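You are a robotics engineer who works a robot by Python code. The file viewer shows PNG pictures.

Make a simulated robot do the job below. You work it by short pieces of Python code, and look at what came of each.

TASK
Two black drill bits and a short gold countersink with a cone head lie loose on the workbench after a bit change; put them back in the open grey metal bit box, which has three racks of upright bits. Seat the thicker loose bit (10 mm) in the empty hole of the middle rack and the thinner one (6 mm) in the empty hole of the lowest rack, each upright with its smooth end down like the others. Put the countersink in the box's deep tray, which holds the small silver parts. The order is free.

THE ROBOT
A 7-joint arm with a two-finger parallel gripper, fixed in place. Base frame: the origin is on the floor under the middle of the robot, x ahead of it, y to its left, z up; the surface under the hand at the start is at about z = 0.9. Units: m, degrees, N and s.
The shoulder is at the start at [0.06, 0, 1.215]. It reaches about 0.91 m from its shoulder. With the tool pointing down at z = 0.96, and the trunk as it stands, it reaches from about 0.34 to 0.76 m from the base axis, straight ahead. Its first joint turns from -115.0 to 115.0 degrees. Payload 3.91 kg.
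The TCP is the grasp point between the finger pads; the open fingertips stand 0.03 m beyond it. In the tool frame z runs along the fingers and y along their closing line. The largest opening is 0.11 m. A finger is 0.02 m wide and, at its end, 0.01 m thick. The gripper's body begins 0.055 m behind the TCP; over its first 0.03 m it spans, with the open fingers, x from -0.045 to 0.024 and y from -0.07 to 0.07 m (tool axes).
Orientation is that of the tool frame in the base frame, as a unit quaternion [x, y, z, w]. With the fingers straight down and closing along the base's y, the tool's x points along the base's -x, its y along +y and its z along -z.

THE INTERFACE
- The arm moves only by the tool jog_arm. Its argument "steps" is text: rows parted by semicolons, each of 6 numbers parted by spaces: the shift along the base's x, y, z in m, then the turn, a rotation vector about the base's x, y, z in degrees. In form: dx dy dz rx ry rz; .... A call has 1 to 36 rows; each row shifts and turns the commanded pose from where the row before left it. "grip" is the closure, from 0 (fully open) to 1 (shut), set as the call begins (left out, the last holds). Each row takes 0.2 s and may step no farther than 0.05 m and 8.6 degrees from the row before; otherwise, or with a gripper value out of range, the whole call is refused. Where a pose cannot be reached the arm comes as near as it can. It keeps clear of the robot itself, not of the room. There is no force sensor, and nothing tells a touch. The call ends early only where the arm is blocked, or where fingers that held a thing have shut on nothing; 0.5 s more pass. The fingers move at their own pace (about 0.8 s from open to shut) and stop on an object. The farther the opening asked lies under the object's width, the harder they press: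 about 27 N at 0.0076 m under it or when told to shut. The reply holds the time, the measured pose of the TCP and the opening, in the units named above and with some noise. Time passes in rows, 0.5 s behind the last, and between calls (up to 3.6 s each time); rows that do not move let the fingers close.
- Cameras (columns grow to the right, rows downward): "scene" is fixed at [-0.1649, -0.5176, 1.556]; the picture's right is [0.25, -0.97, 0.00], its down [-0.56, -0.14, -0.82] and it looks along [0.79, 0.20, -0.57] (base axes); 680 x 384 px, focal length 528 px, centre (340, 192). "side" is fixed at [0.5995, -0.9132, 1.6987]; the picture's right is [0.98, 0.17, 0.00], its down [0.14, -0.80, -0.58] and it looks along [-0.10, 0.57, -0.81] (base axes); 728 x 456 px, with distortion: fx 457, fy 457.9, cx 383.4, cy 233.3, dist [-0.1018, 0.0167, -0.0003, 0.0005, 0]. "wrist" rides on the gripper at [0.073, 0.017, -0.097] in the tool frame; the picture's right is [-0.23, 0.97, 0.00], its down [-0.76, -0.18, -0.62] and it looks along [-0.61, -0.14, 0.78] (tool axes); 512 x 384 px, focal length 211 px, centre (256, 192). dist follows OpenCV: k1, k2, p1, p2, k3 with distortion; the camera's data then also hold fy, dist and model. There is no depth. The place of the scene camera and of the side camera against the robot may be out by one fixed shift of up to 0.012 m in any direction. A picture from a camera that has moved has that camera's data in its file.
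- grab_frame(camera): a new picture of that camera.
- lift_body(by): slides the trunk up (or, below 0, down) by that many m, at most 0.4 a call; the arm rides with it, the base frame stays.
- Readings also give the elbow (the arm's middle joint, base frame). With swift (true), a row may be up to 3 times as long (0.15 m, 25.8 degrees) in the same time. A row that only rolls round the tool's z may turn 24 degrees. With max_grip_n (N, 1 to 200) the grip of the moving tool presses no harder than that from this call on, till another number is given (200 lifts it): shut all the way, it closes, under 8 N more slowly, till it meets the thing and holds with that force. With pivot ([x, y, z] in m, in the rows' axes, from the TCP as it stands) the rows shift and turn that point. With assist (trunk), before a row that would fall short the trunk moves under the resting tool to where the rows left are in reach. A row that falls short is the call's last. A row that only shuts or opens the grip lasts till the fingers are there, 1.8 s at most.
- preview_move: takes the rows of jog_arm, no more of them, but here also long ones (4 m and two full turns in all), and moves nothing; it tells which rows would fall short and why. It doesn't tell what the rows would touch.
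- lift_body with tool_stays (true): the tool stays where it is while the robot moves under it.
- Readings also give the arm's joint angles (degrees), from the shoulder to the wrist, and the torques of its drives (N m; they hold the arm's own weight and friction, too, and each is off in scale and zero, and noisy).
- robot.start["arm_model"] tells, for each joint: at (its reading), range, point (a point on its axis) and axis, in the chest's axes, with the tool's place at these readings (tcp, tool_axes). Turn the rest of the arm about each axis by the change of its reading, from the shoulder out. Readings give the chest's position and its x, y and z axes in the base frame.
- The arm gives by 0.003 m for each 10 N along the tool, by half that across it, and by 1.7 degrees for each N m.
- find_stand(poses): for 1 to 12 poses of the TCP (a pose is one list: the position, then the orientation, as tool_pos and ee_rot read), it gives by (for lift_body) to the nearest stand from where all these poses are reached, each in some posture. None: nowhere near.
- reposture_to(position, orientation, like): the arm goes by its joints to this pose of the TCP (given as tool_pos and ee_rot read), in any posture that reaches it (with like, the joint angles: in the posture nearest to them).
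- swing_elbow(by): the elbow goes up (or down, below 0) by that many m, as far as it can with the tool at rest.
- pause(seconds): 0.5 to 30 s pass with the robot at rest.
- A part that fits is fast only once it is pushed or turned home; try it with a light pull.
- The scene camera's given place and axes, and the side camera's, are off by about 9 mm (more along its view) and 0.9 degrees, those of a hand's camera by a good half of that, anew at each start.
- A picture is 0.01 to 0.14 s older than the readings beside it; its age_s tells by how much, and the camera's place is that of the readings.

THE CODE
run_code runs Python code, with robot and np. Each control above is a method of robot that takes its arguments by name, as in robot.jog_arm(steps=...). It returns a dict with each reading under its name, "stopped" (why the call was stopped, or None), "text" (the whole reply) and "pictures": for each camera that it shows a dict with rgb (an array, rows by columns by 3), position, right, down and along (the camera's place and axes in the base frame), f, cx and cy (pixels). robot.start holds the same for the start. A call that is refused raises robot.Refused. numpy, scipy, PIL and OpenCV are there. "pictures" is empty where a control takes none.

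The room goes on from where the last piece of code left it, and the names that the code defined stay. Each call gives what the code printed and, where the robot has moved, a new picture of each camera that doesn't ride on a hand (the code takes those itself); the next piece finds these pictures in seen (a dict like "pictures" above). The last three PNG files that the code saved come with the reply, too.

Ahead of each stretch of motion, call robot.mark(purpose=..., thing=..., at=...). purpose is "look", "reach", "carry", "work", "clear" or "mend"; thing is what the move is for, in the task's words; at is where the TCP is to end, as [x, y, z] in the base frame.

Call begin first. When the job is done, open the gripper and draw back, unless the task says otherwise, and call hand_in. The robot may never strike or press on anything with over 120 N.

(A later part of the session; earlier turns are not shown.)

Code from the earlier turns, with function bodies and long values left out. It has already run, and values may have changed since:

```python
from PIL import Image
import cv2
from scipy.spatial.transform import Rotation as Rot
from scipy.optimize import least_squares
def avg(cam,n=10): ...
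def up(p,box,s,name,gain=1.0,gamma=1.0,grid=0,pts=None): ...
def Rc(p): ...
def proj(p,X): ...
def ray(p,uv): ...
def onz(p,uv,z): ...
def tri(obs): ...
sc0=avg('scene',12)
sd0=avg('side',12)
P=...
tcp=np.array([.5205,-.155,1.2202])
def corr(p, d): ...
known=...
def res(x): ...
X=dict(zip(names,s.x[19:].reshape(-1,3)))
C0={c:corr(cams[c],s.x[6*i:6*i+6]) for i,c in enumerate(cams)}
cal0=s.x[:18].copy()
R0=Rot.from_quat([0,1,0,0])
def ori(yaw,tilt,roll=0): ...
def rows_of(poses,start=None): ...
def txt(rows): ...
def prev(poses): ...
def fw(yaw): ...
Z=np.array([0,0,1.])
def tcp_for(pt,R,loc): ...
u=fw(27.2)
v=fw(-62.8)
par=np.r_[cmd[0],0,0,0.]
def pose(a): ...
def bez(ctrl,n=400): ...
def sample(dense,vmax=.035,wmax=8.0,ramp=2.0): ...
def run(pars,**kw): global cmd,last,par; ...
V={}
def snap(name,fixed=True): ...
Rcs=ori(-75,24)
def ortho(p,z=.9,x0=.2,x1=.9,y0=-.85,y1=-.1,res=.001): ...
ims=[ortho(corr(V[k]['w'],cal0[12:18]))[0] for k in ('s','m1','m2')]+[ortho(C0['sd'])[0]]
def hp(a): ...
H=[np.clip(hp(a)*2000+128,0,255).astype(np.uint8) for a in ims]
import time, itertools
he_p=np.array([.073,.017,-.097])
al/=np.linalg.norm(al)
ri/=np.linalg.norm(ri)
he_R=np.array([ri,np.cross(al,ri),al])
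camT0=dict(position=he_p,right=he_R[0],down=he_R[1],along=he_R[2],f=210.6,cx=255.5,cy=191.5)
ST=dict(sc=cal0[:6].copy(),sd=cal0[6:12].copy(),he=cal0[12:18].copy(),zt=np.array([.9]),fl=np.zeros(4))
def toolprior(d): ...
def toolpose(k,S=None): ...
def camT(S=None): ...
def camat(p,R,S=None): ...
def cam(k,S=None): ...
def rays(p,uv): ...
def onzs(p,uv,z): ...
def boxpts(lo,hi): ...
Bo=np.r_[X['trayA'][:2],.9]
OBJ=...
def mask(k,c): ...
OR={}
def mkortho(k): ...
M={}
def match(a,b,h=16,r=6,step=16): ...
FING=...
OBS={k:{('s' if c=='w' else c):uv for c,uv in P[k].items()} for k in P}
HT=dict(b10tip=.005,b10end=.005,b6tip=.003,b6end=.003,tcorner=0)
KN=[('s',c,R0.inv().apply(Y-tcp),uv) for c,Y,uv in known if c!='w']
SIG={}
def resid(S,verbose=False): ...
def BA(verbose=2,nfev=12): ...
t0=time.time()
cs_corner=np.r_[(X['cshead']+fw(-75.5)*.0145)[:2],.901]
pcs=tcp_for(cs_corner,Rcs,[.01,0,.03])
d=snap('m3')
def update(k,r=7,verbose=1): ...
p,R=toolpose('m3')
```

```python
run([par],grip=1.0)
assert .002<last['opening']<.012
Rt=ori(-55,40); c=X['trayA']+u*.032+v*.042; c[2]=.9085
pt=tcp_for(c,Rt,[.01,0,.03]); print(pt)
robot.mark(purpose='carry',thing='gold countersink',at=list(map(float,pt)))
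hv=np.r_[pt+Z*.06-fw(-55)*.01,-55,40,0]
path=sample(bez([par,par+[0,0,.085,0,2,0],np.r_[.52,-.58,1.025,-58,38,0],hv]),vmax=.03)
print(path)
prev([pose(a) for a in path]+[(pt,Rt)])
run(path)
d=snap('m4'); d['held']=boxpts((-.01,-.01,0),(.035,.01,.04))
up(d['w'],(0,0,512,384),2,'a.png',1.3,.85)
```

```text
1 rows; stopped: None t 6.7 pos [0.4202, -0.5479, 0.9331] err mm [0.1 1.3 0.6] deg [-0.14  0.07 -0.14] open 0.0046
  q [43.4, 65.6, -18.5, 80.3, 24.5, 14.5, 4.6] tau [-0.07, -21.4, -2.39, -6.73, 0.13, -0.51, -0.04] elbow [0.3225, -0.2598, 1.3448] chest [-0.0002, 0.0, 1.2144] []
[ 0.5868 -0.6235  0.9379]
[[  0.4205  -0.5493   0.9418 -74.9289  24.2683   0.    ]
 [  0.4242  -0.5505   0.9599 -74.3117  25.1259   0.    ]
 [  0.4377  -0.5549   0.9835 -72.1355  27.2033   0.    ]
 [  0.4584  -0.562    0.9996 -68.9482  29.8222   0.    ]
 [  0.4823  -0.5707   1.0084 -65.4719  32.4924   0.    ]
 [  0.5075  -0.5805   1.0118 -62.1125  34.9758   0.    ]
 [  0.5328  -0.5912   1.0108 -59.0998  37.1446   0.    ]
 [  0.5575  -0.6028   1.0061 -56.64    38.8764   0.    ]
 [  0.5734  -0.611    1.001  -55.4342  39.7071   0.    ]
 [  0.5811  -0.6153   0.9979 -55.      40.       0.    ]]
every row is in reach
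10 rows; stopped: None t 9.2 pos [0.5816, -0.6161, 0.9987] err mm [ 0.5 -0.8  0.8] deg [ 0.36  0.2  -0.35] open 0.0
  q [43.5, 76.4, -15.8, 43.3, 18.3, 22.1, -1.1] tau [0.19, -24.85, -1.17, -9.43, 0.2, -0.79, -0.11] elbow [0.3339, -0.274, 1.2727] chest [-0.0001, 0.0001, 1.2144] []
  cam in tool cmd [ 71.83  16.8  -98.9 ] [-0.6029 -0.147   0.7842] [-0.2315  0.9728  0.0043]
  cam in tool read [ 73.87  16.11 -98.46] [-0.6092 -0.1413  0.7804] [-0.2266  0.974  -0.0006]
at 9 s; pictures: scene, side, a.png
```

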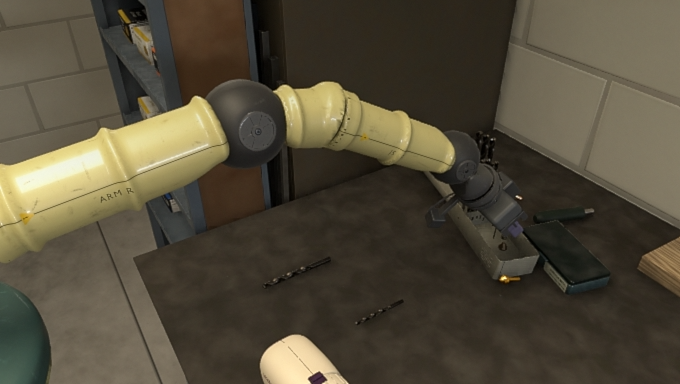

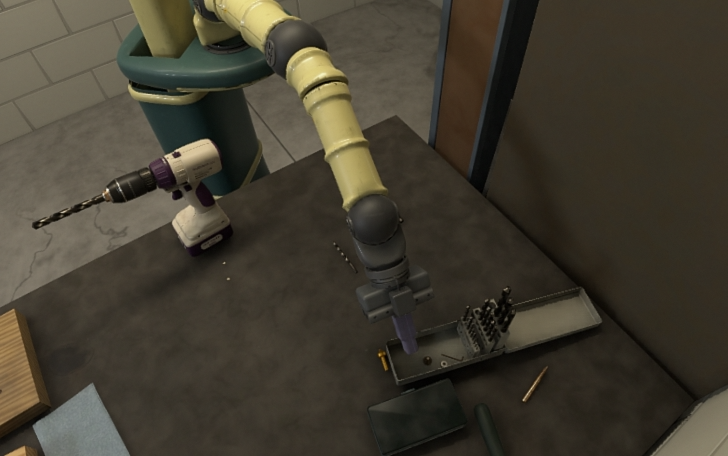

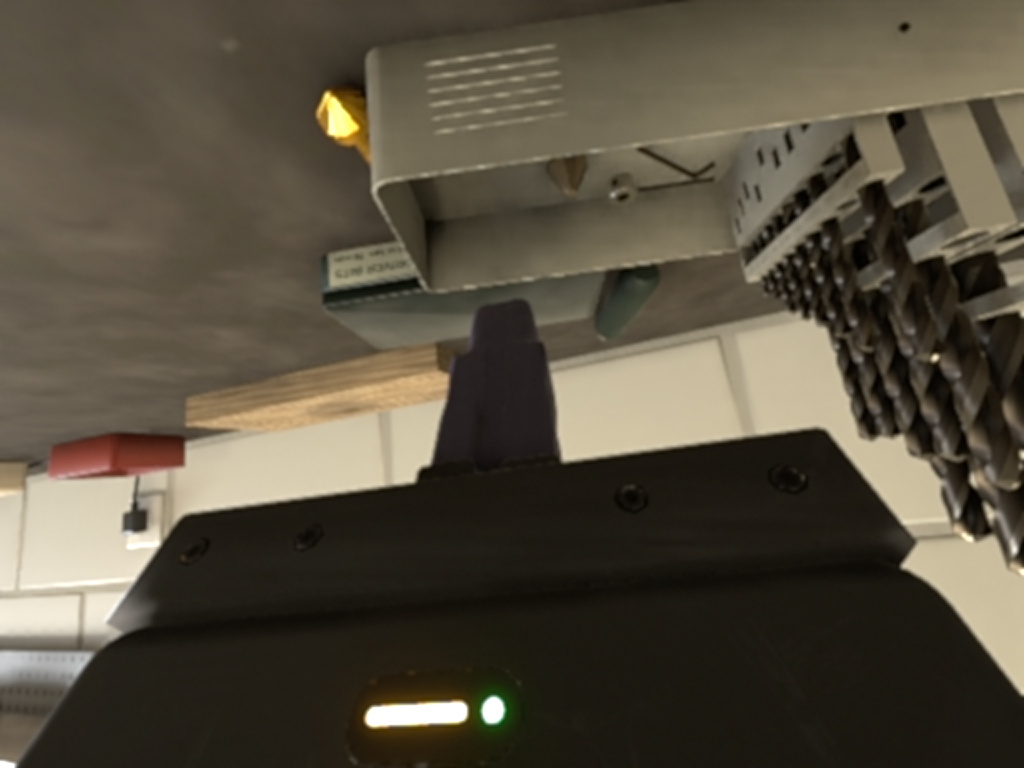

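```python
print(last['text'])
del d['held']
up(d['w'],(140,10,230,110),10,'a.png',1.3,.85,10)
up(d['sd'],(365,335,415,395),16,'b.png',1.5,.8,5)
up(d['sc'],(485,250,550,295),15,'c.png',1.5,.8,5)
```

```text
time_s: 9.2
tool_pos: [0.5816, -0.6161, 0.9987]
ee_rot: [0.437, 0.833, -0.157, 0.3]
opening: 0.0
joint angles: [43.5, 76.4, -15.8, 43.3, 18.3, 22.1, -1.1]
joint torques: [0.19, -24.85, -1.17, -9.43, 0.2, -0.79, -0.11]
elbow: [0.3339, -0.274, 1.2727]
joints allow a turn about the tool's z of: [190.0, -210.0]
trunk travel left (down, up): [-0.8, 0.19]
chest position: [-0.0001, 0.0001, 1.2144]
chest axes: [[1.0, 0.0002, -0.0002], [-0.0002, 1.0, 0.0], [0.0002, 0.0, 1.0]]
at 9 s; pictures: a.png, b.png, c.png
```

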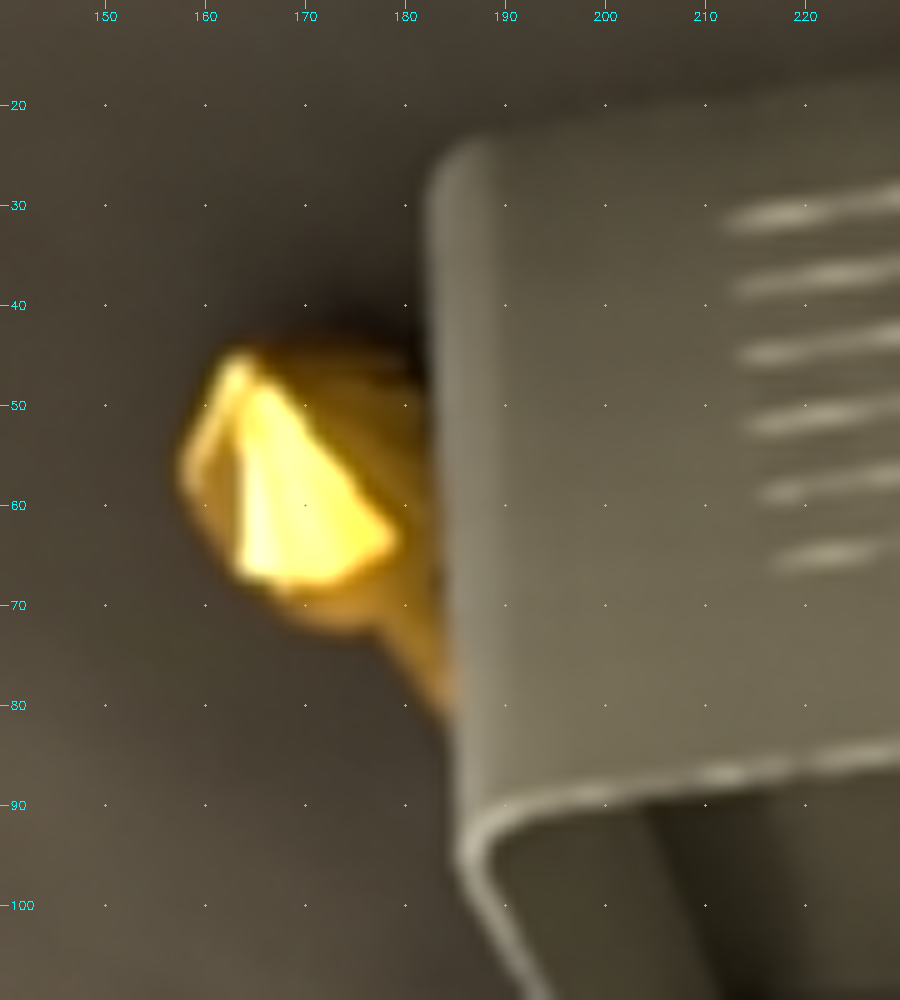

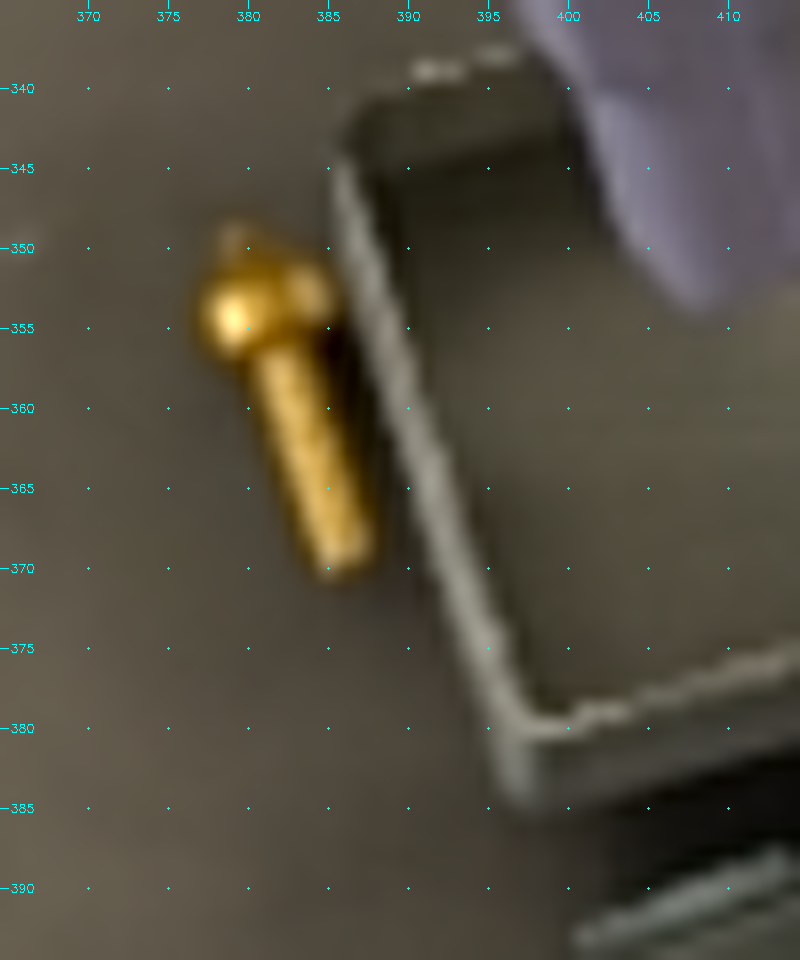

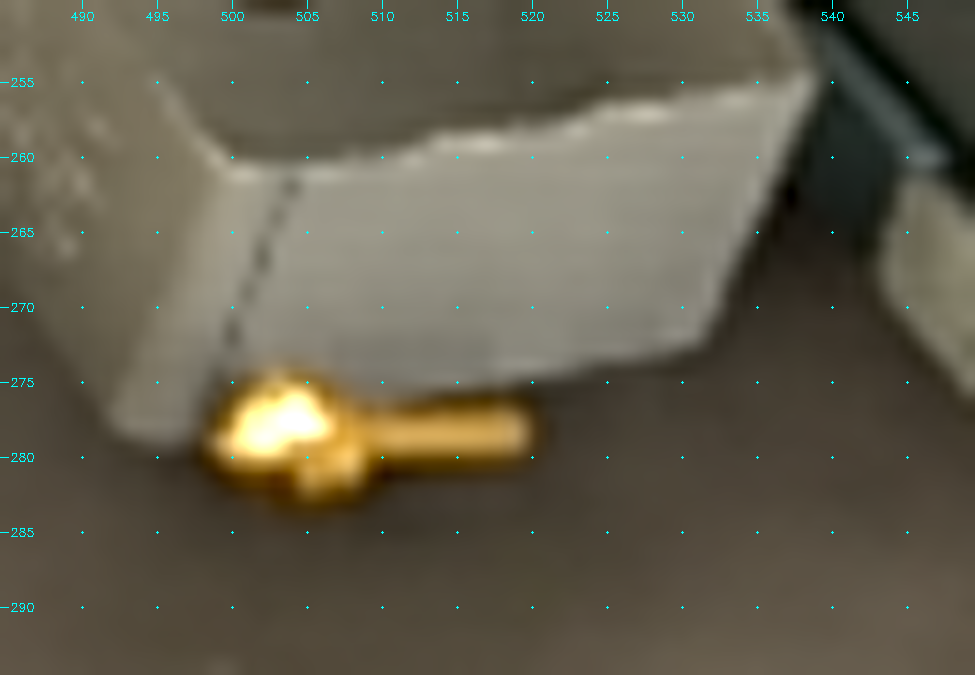

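```python
update('m4')
def fixed(k,c):
    q=cam(c); q['flt']=V[k][c]['flt']; q['rgb']=V[k][c]['rgb']; return q
w=cam('m4'); sc=cam('sc'); sd=cam('sd')
def B(Y): return np.round((np.array(Y)-Bo)@np.array([u,v,Z]).T*1e3,1)
Bo=np.r_[X['trayA'][:2],ST['zt'][0]]
for n,o in dict(tip=[(w,(163.5,45.5)),(sd,(379,348.7)),(sc,(498.3,279))],head=[(w,(173.3,58)),(sd,(381.2,353.7)),(sc,(505.5,278.7))],end=[(sd,(386.2,370)),(sc,(519.7,278.4))],A=[(w,(187.3,92.3)),(sd,(386.3,341.7)),(sc,(500,261))]).items():
    Y,e=tri([(c,np.array(q)) for c,q in o]); print(n,Y,B(Y),e); X['cs2'+n]=Y
up(w,(170,70,400,160),6,'a.png',1.3,.85,10)
up(w,(200,135,300,245),9,'b.png',2,.75,10)
up(w,(400,40,512,190),9,'c.png',1.6,.8,10,pts=[proj(w,X[k]) for k in('h10','h6','top65')])
```

```text
matches [('sc', 40), ('sd', 1), ('s', 3), ('m1', 0), ('m2', 6), ('m3', 0)]

fing [-0.4  0.4 -0.6 -0.2  1.3  0.1  0.9  0.3 -1.5 -0.3  0.8 -0.7  1.2  0.6]
sc [-13.72  -0.66  17.48   0.17  12.63  15.44] +- [1.1 0.5 1.7 0.4 1.4 0.8]
sd [-3.59 -1.01 -1.47 -3.35 -2.19 -3.81] +- [1.1 0.8 2.8 0.5 1.  1.2]
he [  2.23  -0.3   -4.3   -1.88  -1.57 -14.43] +- [0.3 0.2 0.5 0.8 1.4 1. ]
zt [899.7] +- [0.5]
fl [ 0.7  -1.   -0.45  0.  ] +- [0.7 1.3 2.6 4. ]
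Ts [-0.06 -0.87  0.74 -0.7   0.05  0.8 ] +- [0.5 0.6 0.5 0.9 0.8 0.7]
Tm1 [ 0.18 -0.91  0.32  0.24 -1.69  0.92] +- [0.3 0.3 0.3 0.8 0.8 0.7]
Tm2 [-0.2   2.11  1.39 -1.16  2.78 -3.54] +- [0.3 0.4 0.3 0.8 0.8 0.8]
Tm3 [-0.53  0.65  0.03 -1.05  1.35 -1.82] +- [0.3 0.4 0.4 0.9 0.8 0.9]
Tm4 [ 0.15  0.01  0.81  4.71  2.32 -4.65] +- [0.4 0.4 0.4 1.1 1.1 1.2]
tip [ 0.5354 -0.6137  0.9109] [-10.5  -1.8  11.2] [array([0.1, 0.1]), array([ 0.3, -0.4]), array([0.5, 0.4])]
head [ 0.541  -0.6237  0.9094] [-10.1   9.6   9.7] [array([-0.8,  1.3]), array([0.1, 0.6]), array([-0.9, -0. ])]
end [ 0.554  -0.6495  0.9037] [-10.2  38.5   4. ] [array([-0.2,  0.3]), array([-0.3, -0.2])]
A [ 0.5471 -0.6113  0.9418] [ 1.1  1.3 42.1] [array([ 0.9, -0.4]), array([-0.3, -0.1]), array([ 0.3, -0. ])]
at 9 s; pictures: a.png, b.png, c.png
```

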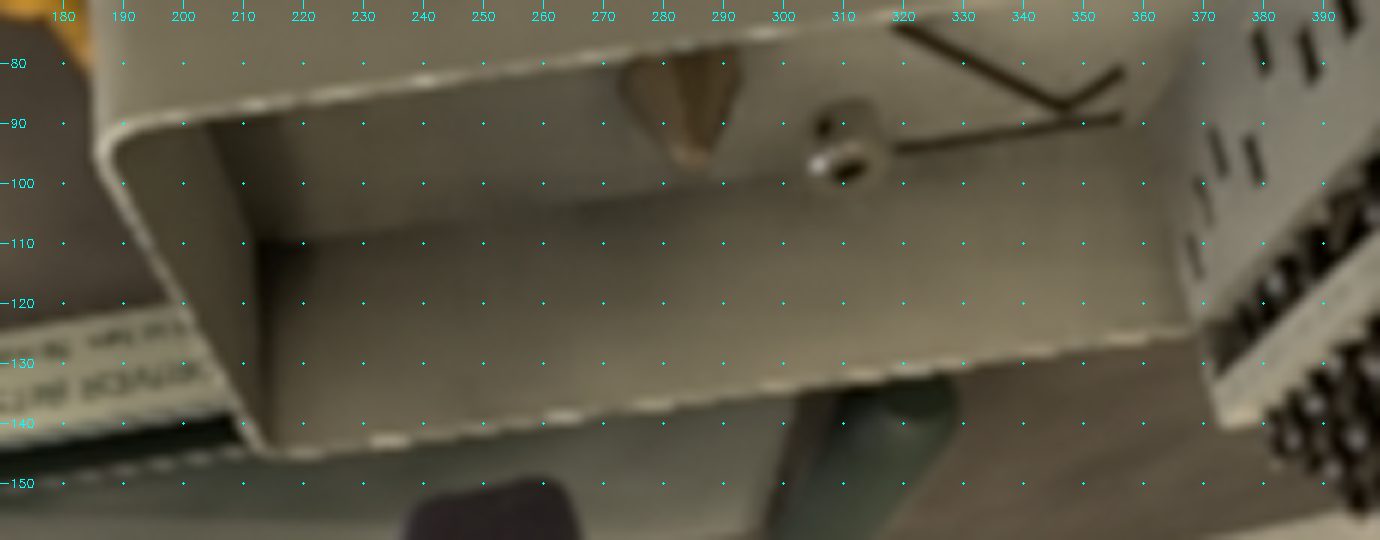

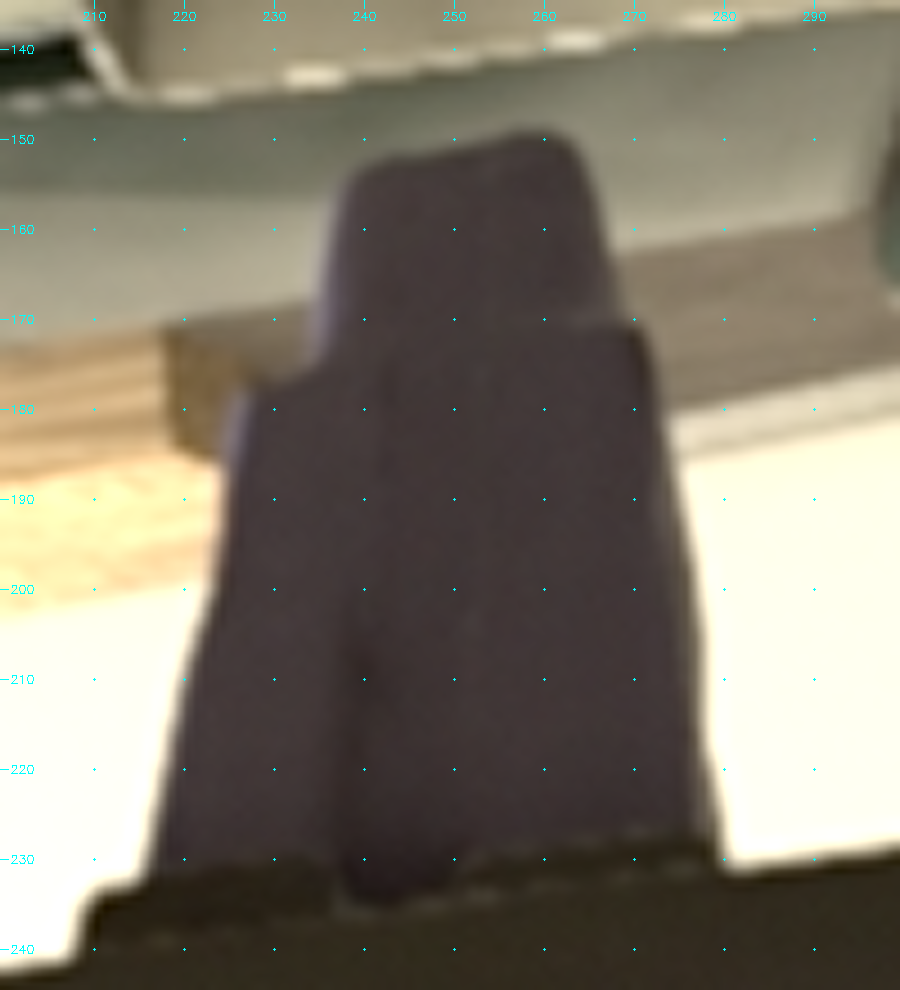

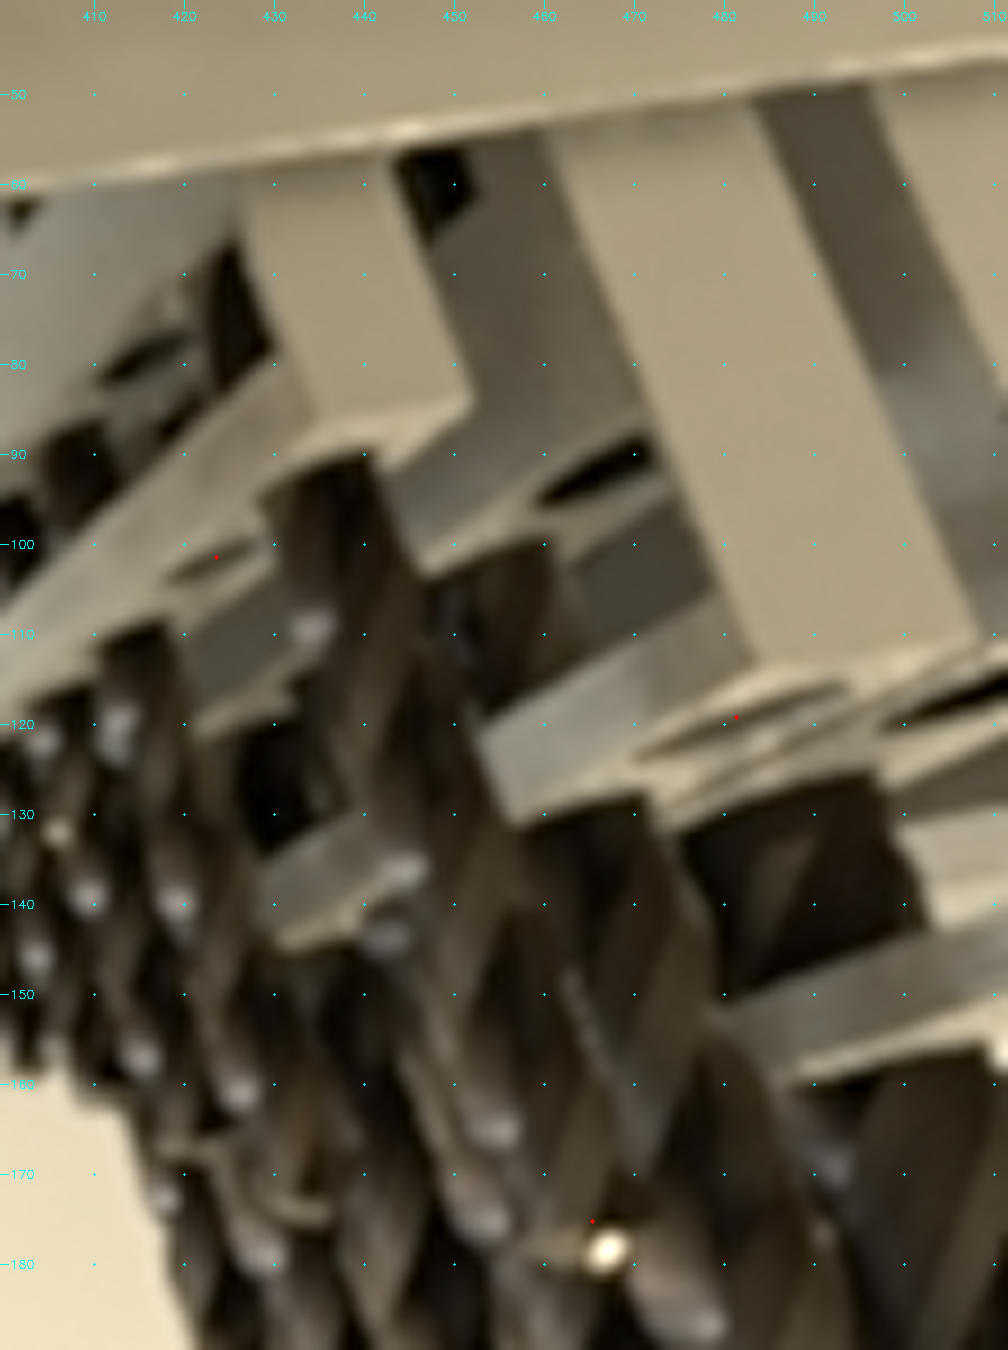

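```python
OBS['h10']['m4']=(481.8,119.6); OBS['h6']['m4']=(423,101.9); OBS['top65']['m4']=(464.5,178.5); SIG['top65']=1.2
OBS['rivet']=dict(sc=(458,217.3),m1=(348.4,163.4),m4=(452,13.3))
BA(1); w=cam('m4')
for k in('h10','h6','h13','top65','top95','topbig','rivet','cone'): print(k,X[k],B(X[k]))
def onplane(c,uv,p0,n):
    d=ray(c,uv); return c['position']+d*((np.array(p0)-c['position'])@n)/(d@n)
for q in [(186,97),(196,117),(212,144.5),(220,145.3),(233.5,143.2),(366,125),(195,89),(296,75),(400,61),(510,46)]: print(q,B(onz(w,q,.9418)))
print('floor',[B(onplane(w,q,Bo+v*.0725,v)) for q in [(213,110),(280,102),(345,96),(213,145)]])
for q in [(258.5,148.8),(250,151),(244,152),(263.5,152),(269,170),(271.5,172),(277.5,203),(277.8,215),(280,230),(238,153),(235,175),(226,178),(222.5,200),(216,231)]:
    print(q,np.round(onplane(camT(),q,[.01,0,0],np.array([1.,0,0]))*1e3,1))
for nm,pts,z in (('low',[(434.3,86.3),(452.3,84.3),(373,141),(417.5,104.2),(428.5,99.7)],X['h6'][2]),('mid',[(484,113.5),(508.5,110.8),(470,124),(494,115.5)],X['h10'][2])):
    print(nm,[B(onz(w,q,z)) for q in pts])
```

```text
fing [-0.4  0.5 -0.6 -0.2  1.3  0.1  0.9  0.3 -1.5 -0.3  0.8 -0.7  1.2  0.6]
sc [-13.66  -0.67  17.52   0.17  12.52  15.38] +- [1.1 0.5 1.7 0.4 1.3 0.8]
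sd [-3.6  -1.02 -1.44 -3.32 -2.2  -3.92] +- [1.1 0.8 2.8 0.5 1.  1.2]
he [  2.21  -0.3   -4.31  -1.89  -1.47 -14.54] +- [0.3 0.2 0.5 0.8 1.4 1. ]
zt [899.74] +- [0.5]
fl [ 0.68 -1.   -0.42 -0.  ] +- [0.7 1.3 2.6 4. ]
Ts [-0.08 -0.87  0.74 -0.71  0.08  0.77] +- [0.5 0.6 0.5 0.9 0.8 0.7]
Tm1 [ 0.18 -0.91  0.33  0.26 -1.71  0.9 ] +- [0.3 0.3 0.3 0.8 0.8 0.7]
Tm2 [-0.19  2.11  1.41 -1.14  2.73 -3.56] +- [0.3 0.3 0.3 0.8 0.8 0.8]
Tm3 [-0.51  0.66  0.06 -1.02  1.32 -1.84] +- [0.3 0.4 0.3 0.9 0.8 0.9]
Tm4 [ 0.15 -0.01  0.74  4.54  2.41 -4.57] +- [0.4 0.4 0.4 1.  1.1 1.1]
h10 [ 0.6956 -0.5451  0.9799] [163.4  10.3  80.2]
h6 [ 0.6799 -0.5615  0.9597] [141.9  17.8  60. ]
h13 [ 0.7176 -0.5385  0.9984] [186.   14.6  98.7]
top65 [ 0.6743 -0.5533  1.0119] [140.7   8.  112.2]
top95 [ 0.6995 -0.5556  1.0465] [162.1  21.5 146.8]
topbig [ 0.723  -0.5531  1.0864] [184.1  30.  186.7]
rivet [ 0.6837 -0.5376  0.9184] [156.3  -1.7  18.7]
cone [ 0.6231 -0.6211  0.912 ] [64.2 44.9 12.3]
(186, 97) [-1.7  5.2 42.1]
(196, 117) [-2.5 26.4 42.1]
(212, 144.5) [-2.4 70.9 42.1]
(220, 145.3) [ 4.  74.7 42.1]
(233.5, 143.2) [16.5 74.4 42.1]
(366, 125) [137.9  75.8  42.1]
(195, 89) [ 5.5 -0.2 42.1]
(296, 75) [63.   0.5 42.1]
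(400, 61) [122.3   1.5  42.1]
(510, 46) [184.8   2.4  42.1]
floor [array([ 1.2, 72.5,  6.8]), array([64.3, 72.5,  8.6]), array([124.2,  72.5,  12.1]), array([-1.9, 72.5, 41.9])]
(258.5, 148.8) [10.   6.  29.6]
(250, 151) [10.   0.1 28.8]
(244, 152) [10.  -4.1 29.1]
(263.5, 152) [10.   9.4 23.7]
(269, 170) [10.  12.1  1.2]
(271.5, 172) [10.  13.4 -1.3]
(277.5, 203) [ 10.   14.9 -27.6]
(277.8, 215) [ 10.   14.5 -35.3]
(280, 230) [ 10.   14.8 -43.8]
(238, 153) [10.  -8.4 29.3]
(235, 175) [10.  -8.1  2.4]
(226, 178) [ 10.  -13.5   1. ]
(222.5, 200) [ 10.  -12.9 -18.8]
(216, 231) [ 10.  -13.  -39.4]
low [array([137.1,   2.9,  60. ]), array([147.5,   3.5,  60. ]), array([137.6,  71.3,  60. ]), array([139.7,  19.6,  60. ]), array([143.9,  16.1,  60. ])]
mid [array([157. ,   2.7,  80.2]), array([170.9,   3.7,  80.2]), array([160.6,  14.4,  80.2]), array([166.9,   7.2,  80.2])]
at 9 s; pictures: none, as the robot has not moved
```

```python
Y,e=tri([(w,np.array((346.5,87.5))),(cam('sd'),np.array((461,360.5))),(cam('sc'),np.array((495.7,225.3)))]); print('hex key',B(Y),e)
def W(a,b,c): return Bo+(u*a+v*b+Z*c)/1e3
def topar(p,R,near=None):
    z=R.apply([0,0,1.]); yaw=np.degrees(np.arctan2(z[1],z[0])); tilt=np.degrees(np.arccos(-z[2]))
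    roll=(ori(yaw,tilt).inv()*R).as_rotvec(degrees=True)[2]
    return np.r_[p,yaw,tilt,roll]
Rh=Rot.from_rotvec(v*8,degrees=True)*ori(-58,38)
def hp_(a,b,c): return topar(tcp_for(W(a,b,c),Rh,[.01,0,.03]),Rh)
hook=hp_(-15,23,11.6); print(hook)
dense=bez([par,hp_(-22,28,78),hp_(-24,25,62),hp_(-17,23,40),hook])
path=sample(dense,vmax=.016)
for a in path:
    p,R=pose(a); print(B(p+R.apply([.01,.009,.03])),B(p+R.apply([-.01,.009,.03])),B(p+R.apply([.01,.0145,.001])),B(p+R.apply([.024,.06,-.055])))
pull=hp_(-15,-32,11.6)
r=prev([pose(a) for a in path]+[pose(pull)])
if 'every row' in r['text']:
    robot.mark(purpose='mend',thing='gold countersink',at=list(map(float,hook[:3])))
    run(path)
    d=snap('m5'); update('m5'); p,R=toolpose('m5'); print('edge',B(p+R.apply([.01,0,.03])))
    up(d['w'],(0,0,512,384),2,'a.png',1.5,.8)
    up(d['sc'],(470,225,550,295),12,'c.png',1.5,.8,5)
```

```text
hex key [122.7  62.9  11. ] [array([0.5, 0.5]), array([ 0.1, -0.2]), array([0.2, 0.5])]
[  0.5334  -0.6308   0.9407 -48.123   39.3604  12.6314]
[35.3 30.4 69.6] [37.2 45.7 82.5] [38.1 11.3 91.9] [ 76.6 -40.9 126.5]
[26.1 29.8 71. ] [27.5 45.1 83.8] [28.4 10.8 93.5] [ 66.6 -40.9 129.2]
[12.1 28.5 71.7] [12.9 44.  84.4] [13.9  9.8 94.4] [ 51.4 -41.1 132. ]
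[-1.4 26.7 68.6] [-1.2 42.3 81.1] [-0.1  8.2 91.6] [ 36.7 -41.7 131. ]
[-9.2 24.6 57.3] [-9.5 40.2 69.7] [-8.4  6.3 80.4] [ 28.  -43.1 121. ]
[-9.4 23.2 42.5] [-9.8 38.9 54.9] [-8.6  4.9 65.7] [ 27.6 -44.3 106.6]
[-7.6 22.5 27.7] [-8.  38.2 40.1] [-6.9  4.2 50.9] [ 29.3 -44.9  91.8]
[-6.5 22.3 17.8] [-6.9 38.  30.2] [-5.8  4.  41. ] [ 30.4 -45.1  81.9]
[-6.1 22.2 12.8] [-6.5 38.  25.2] [-5.4  4.  36. ] [ 30.8 -45.2  77. ]
every row is in reach
9 rows; stopped: None t 11.3 pos [0.5335, -0.6314, 0.9407] err mm [ 0.1 -0.6  0. ] deg [-0.05  0.04  0.41] open 0.0
  q [53.4, 78.4, -1.9, 48.7, 20.8, 14.6, -11.1] tau [0.35, -23.81, 0.05, -9.6, 0.22, -0.73, -0.07] elbow [0.2911, -0.3106, 1.2561] chest [-0.0002, -0.0001, 1.2144] []
  cam in tool cmd [ 72.96  15.36 -98.61] [-0.6067 -0.1363  0.7831] [-0.2221  0.975  -0.0025]
  cam in tool read [ 73.41  16.44 -98.82] [-0.6063 -0.1429  0.7822] [-0.2282  0.9736  0.001 ]
matches [('sc', 25), ('sd', 2), ('s', 7), ('m1', 2), ('m2', 3), ('m3', 4), ('m4', 15)]

fing [-0.5  0.5 -0.6 -0.2  1.2  0.1  0.9  0.3 -1.6 -0.3  0.8 -0.7  1.1  0.6]
sc [-13.59  -0.64  17.11   0.13  12.57  15.41] +- [1.1 0.5 1.7 0.4 1.2 0.7]
sd [-3.61 -0.78 -2.11 -3.28 -2.17 -3.88] +- [1.  0.7 2.7 0.5 1.  1.1]
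he [  2.29  -0.32  -4.26  -1.96  -1.68 -14.67] +- [0.3 0.2 0.5 0.7 1.3 0.9]
zt [899.55] +- [0.5]
fl [ 0.66 -1.   -0.19  0.  ] +- [0.7 1.3 2.6 4. ]
Ts [-0.09 -0.87  0.79 -0.55  0.09  0.75] +- [0.5 0.6 0.5 0.9 0.7 0.7]
Tm1 [ 0.11 -0.97  0.31  0.35 -1.9   0.96] +- [0.3 0.3 0.3 0.7 0.7 0.7]
Tm2 [-0.26  2.01  1.32 -1.07  2.56 -3.48] +- [0.3 0.3 0.3 0.7 0.8 0.7]
Tm3 [-0.56  0.55 -0.05 -0.84  1.22 -1.77] +- [0.3 0.3 0.3 0.9 0.8 0.9]
Tm4 [ 0.09 -0.19  0.63  4.67  2.22 -4.23] +- [0.4 0.4 0.3 1.  1.1 1.1]
Tm5 [-0.12  0.22  0.61 -0.63  1.28  4.99] +- [0.4 0.4 0.4 1.2 1.1 1.5]
edge [-15.   22.7  12.2]
at 11 s; pictures: scene, side, a.png, c.png
```

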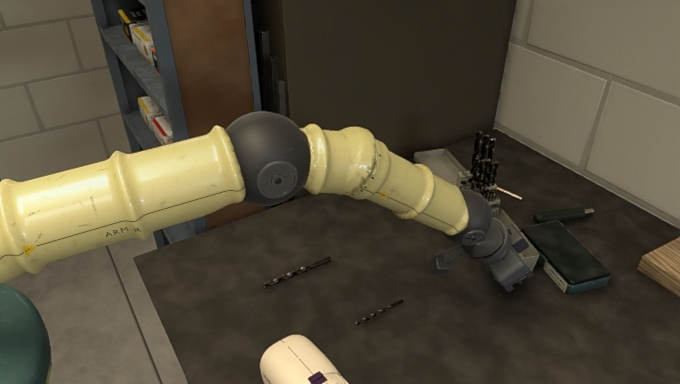

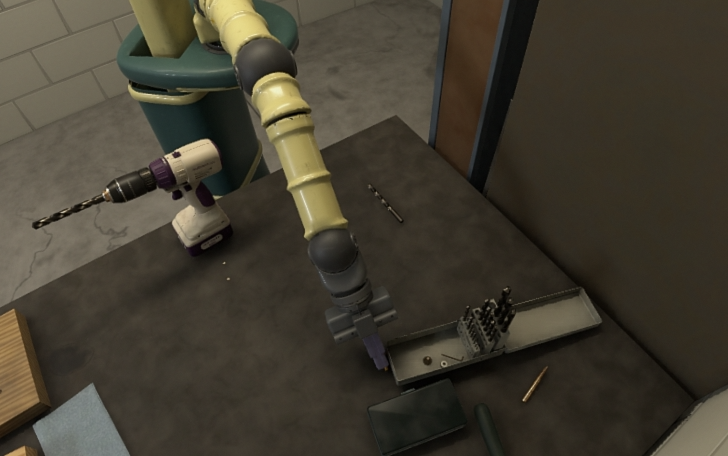

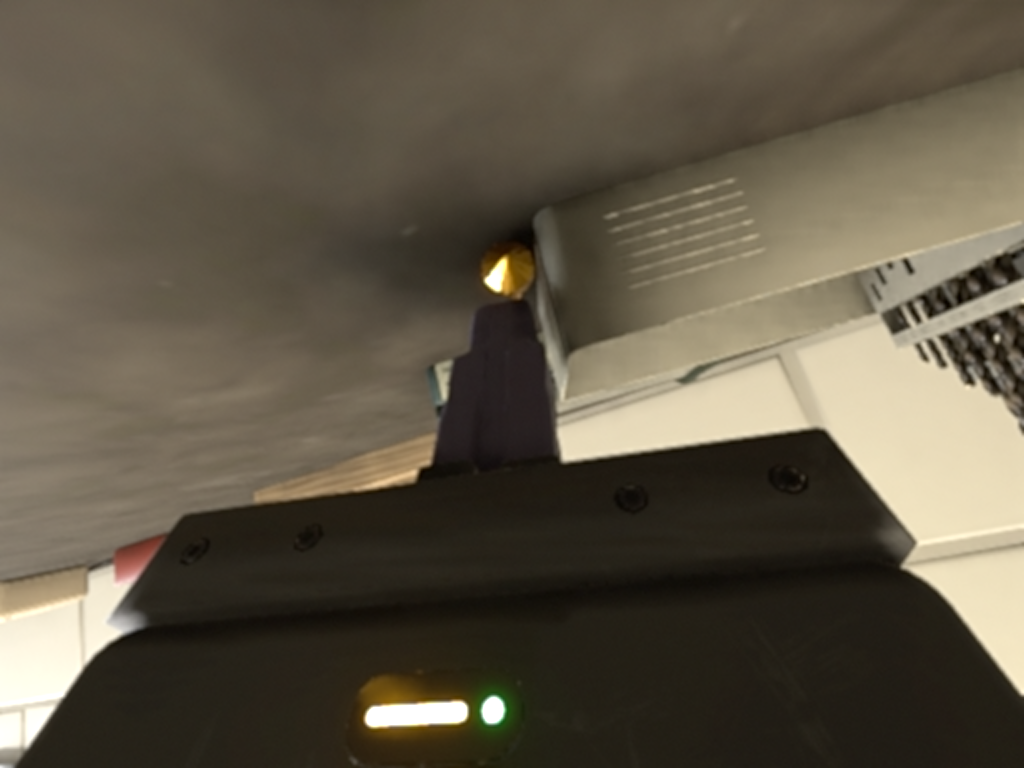

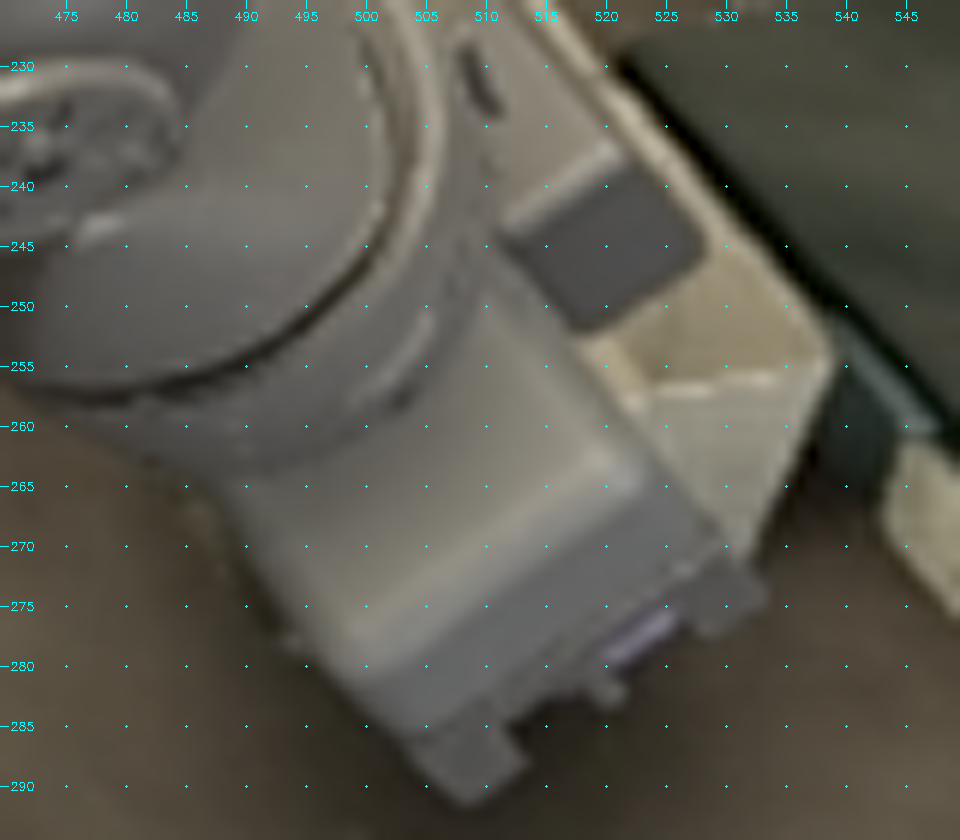

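```python
pull=hp_(-14.5,-32,10.6)
robot.mark(purpose='mend',thing='gold countersink',at=list(map(float,pull[:3])))
run(sample(bez([par,hp_(-14.5,15,10.4),pull]),vmax=.009))
d=snap('m6'); d['held']=boxpts((-.01,-.015,0.01),(.04,.02,.05)); update('m6',verbose=0); p,R=toolpose('m6'); print('edge',B(p+R.apply([.01,0,.03])))
up(d['w'],(150,70,370,230),5,'a.png',1.5,.8,10)
up(d['sd'],(340,300,420,380),12,'c.png',1.5,.8,5)
```

```text
9 rows; stopped: None t 13.3 pos [0.5089, -0.5811, 0.9414] err mm [0.2 0.5 1.7] deg [-0.33 -0.12  0.16] open 0.0
  q [56.2, 69.8, 5.4, 70.8, 19.5, 0.1, -15.1] tau [-1.27, -19.73, 0.6, -5.76, 0.13, 0.15, -0.09] elbow [0.2726, -0.3114, 1.3155] chest [-0.0004, 0.0001, 1.2144] []
  cam in tool cmd [ 71.26  15.63 -98.62] [-0.6122 -0.1364  0.7789] [-0.2229  0.9748 -0.0047]
  cam in tool read [ 71.42  15.35 -97.51] [-0.6073 -0.1395  0.7821] [-0.2265  0.974  -0.0022]
matches [('sc', 23), ('sd', 1), ('s', 11), ('m1', 2), ('m2', 11), ('m3', 4), ('m4', 3), ('m5', 10)]
sc [-13.25  -0.62  17.38   0.14  12.02  15.03] +- [1.  0.5 1.6 0.4 1.2 0.7]
sd [-3.26 -0.89 -1.83 -3.27 -2.53 -4.41] +- [1.  0.7 2.7 0.5 0.9 1.1]
he [  2.26  -0.39  -4.23  -2.25  -1.14 -15.29] +- [0.3 0.2 0.5 0.7 1.3 0.9]
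zt [899.59] +- [0.4]
fl [ 0.67 -0.98 -0.1  -0.  ] +- [0.7 1.3 2.5 4. ]
Ts [-0.23 -0.83  0.72 -0.55  0.39  0.57] +- [0.5 0.6 0.5 0.9 0.7 0.7]
Tm1 [ 0.12 -0.91  0.3   0.72 -1.99  0.84] +- [0.3 0.3 0.3 0.7 0.7 0.7]
Tm2 [-0.18  2.1   1.35 -0.72  2.27 -3.6 ] +- [0.3 0.3 0.3 0.7 0.7 0.7]
Tm3 [-0.47  0.64 -0.01 -0.55  0.92 -1.9 ] +- [0.3 0.3 0.3 0.8 0.8 0.9]
Tm4 [ 0.17 -0.    0.59  5.04  2.01 -4.17] +- [0.3 0.4 0.3 1.  1.1 1.1]
Tm5 [-0.    0.27  0.53 -0.67  1.07  4.62] +- [0.3 0.4 0.3 1.2 1.1 1.6]
Tm6 [-0.34 -0.84  1.93 -6.73 -1.22  3.43] +- [0.3 0.3 0.3 1.2 1.1 1.2]
edge [-15.2 -31.2  12.6]
at 13 s; pictures: scene, side, a.png, c.png
```

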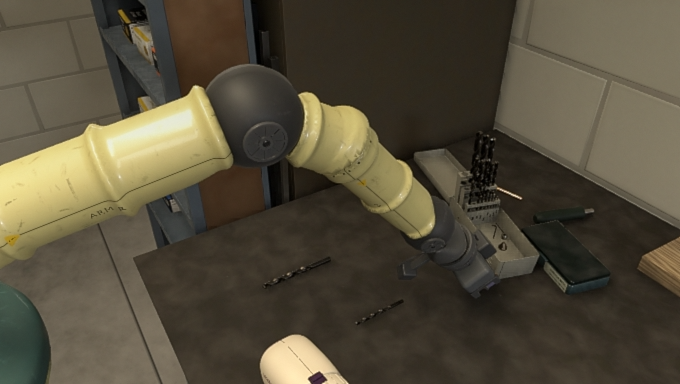

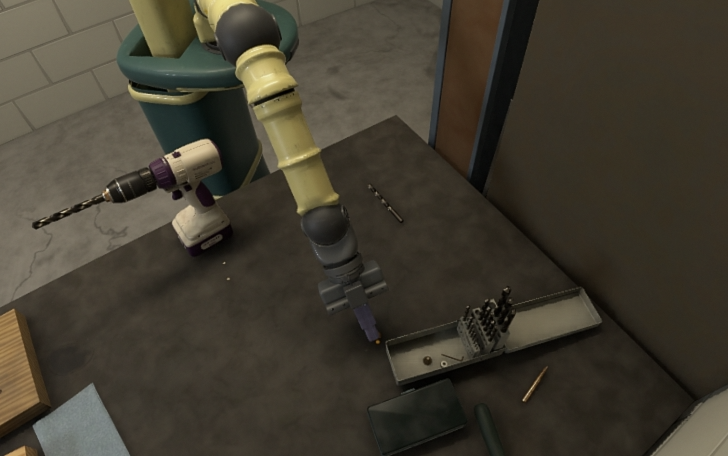

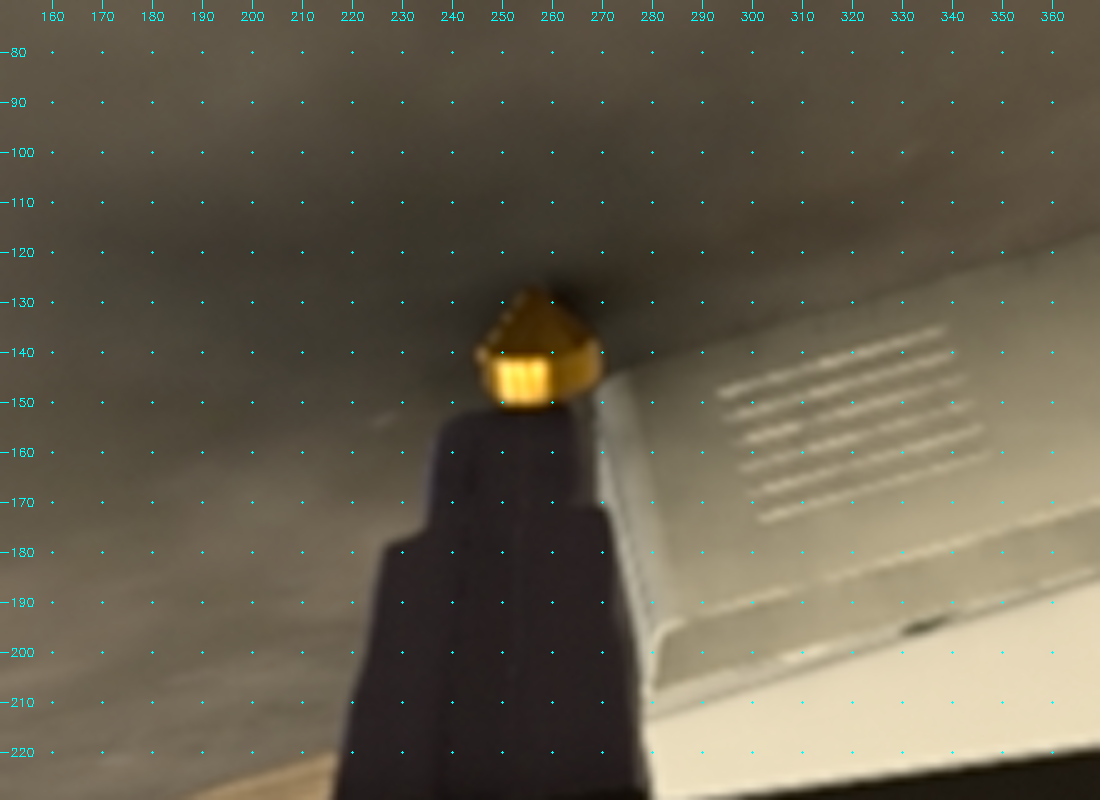

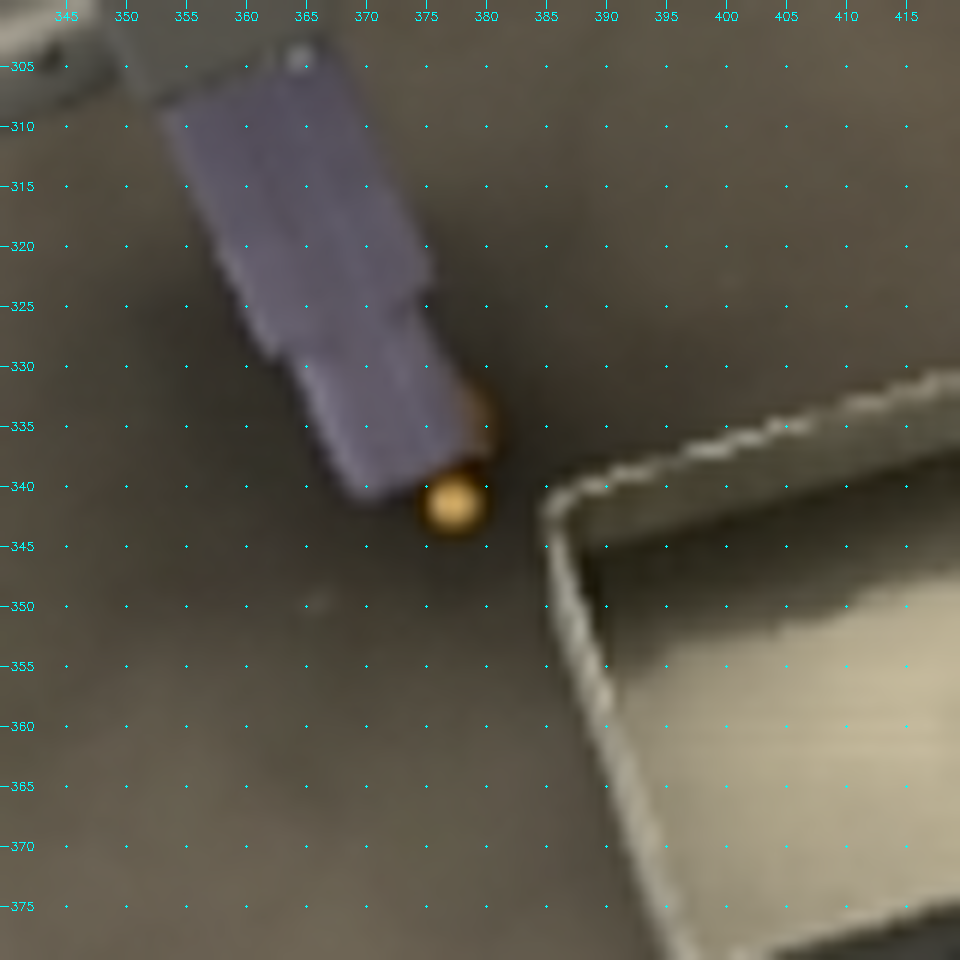

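```python
Rg=ori(-62,25)
a=np.r_[tcp_for(W(-11,-38,24),Rg,[.01,0,.03]),-62,25,0]
robot.mark(purpose='mend',thing='gold countersink',at=list(map(float,tcp_for(W(-10,-39,1),Rg,[.01,0,.03]))))
run(sample(bez([par,par+[0,0,.012,0,0,0],a]),vmax=.009,wmax=5))
d=snap('m7'); d['held']=boxpts((-.01,-.015,0.01),(.04,.02,.07)); update('m7',verbose=0); p,R=toolpose('m7'); print('edge',B(p+R.apply([.01,0,.03])))
up(d['w'],(170,70,330,190),6,'a.png',1.5,.8,10)
up(d['sd'],(350,310,400,360),14,'c.png',1.5,.8,5)
up(d['sc'],(450,255,520,305),12,'b.png',1.5,.8,5)
```

```text
6 rows; stopped: None t 15.0 pos [0.5179, -0.5794, 0.9573] err mm [ 1.2 -0.8  2.2] deg [ 0.1   0.01 -0.1 ] open 0.0
  q [42.6, 73.3, -19.0, 54.8, 21.8, 30.0, 1.0] tau [-1.7, -23.5, -2.14, -9.22, 0.04, -0.4, -0.13] elbow [0.3334, -0.2688, 1.2919] chest [-0.0002, -0.0001, 1.2144] []
  cam in tool cmd [ 71.64  17.74 -98.15] [-0.6053 -0.1448  0.7826] [-0.2301  0.9732  0.0021]
  cam in tool read [ 73.92  16.91 -96.6 ] [-0.6069 -0.1435  0.7817] [-0.2282  0.9736  0.0016]
matches [('sc', 59), ('sd', 13), ('s', 14), ('m1', 21), ('m2', 18), ('m3', 5), ('m4', 16), ('m5', 19), ('m6', 22)]
sc [-13.09  -0.69  17.33   0.08  11.75  14.89] +- [1.  0.5 1.6 0.4 1.2 0.7]
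sd [-3.07 -0.97 -1.32 -3.24 -2.71 -4.64] +- [0.9 0.7 2.6 0.5 0.9 1.1]
he [  2.28  -0.4   -4.24  -2.29  -1.2  -15.52] +- [0.3 0.2 0.5 0.7 1.2 0.8]
zt [899.68] +- [0.4]
fl [ 0.88 -0.55 -0.24 -0.  ] +- [0.7 1.3 2.4 4. ]
Ts [-0.27 -0.84  0.68 -0.41  0.47  0.66] +- [0.5 0.6 0.5 0.8 0.7 0.6]
Tm1 [ 0.17 -0.92  0.35  1.21 -2.03  1.06] +- [0.3 0.3 0.3 0.7 0.7 0.6]
Tm2 [-0.13  2.18  1.4  -0.68  1.94 -3.3 ] +- [0.3 0.3 0.2 0.7 0.7 0.7]
Tm3 [-0.4   0.73  0.05 -0.6   0.65 -1.63] +- [0.3 0.3 0.3 0.8 0.8 0.9]
Tm4 [ 0.23  0.15  0.6   4.98  1.9  -4.11] +- [0.3 0.3 0.3 0.9 1.  1. ]
Tm5 [ 0.08  0.36  0.53 -0.74  1.28  4.58] +- [0.3 0.4 0.3 1.1 1.1 1.5]
Tm6 [-0.28 -0.69  2.   -6.63 -1.43  3.72] +- [0.3 0.3 0.3 1.1 1.  1.2]
Tm7 [ 0.39 -0.81  1.23  0.8   1.18 -3.5 ] +- [0.3 0.3 0.3 0.7 0.8 0.8]
edge [-11.1 -37.1  25.2]
at 15 s; pictures: scene, side, a.png, c.png, b.png
```

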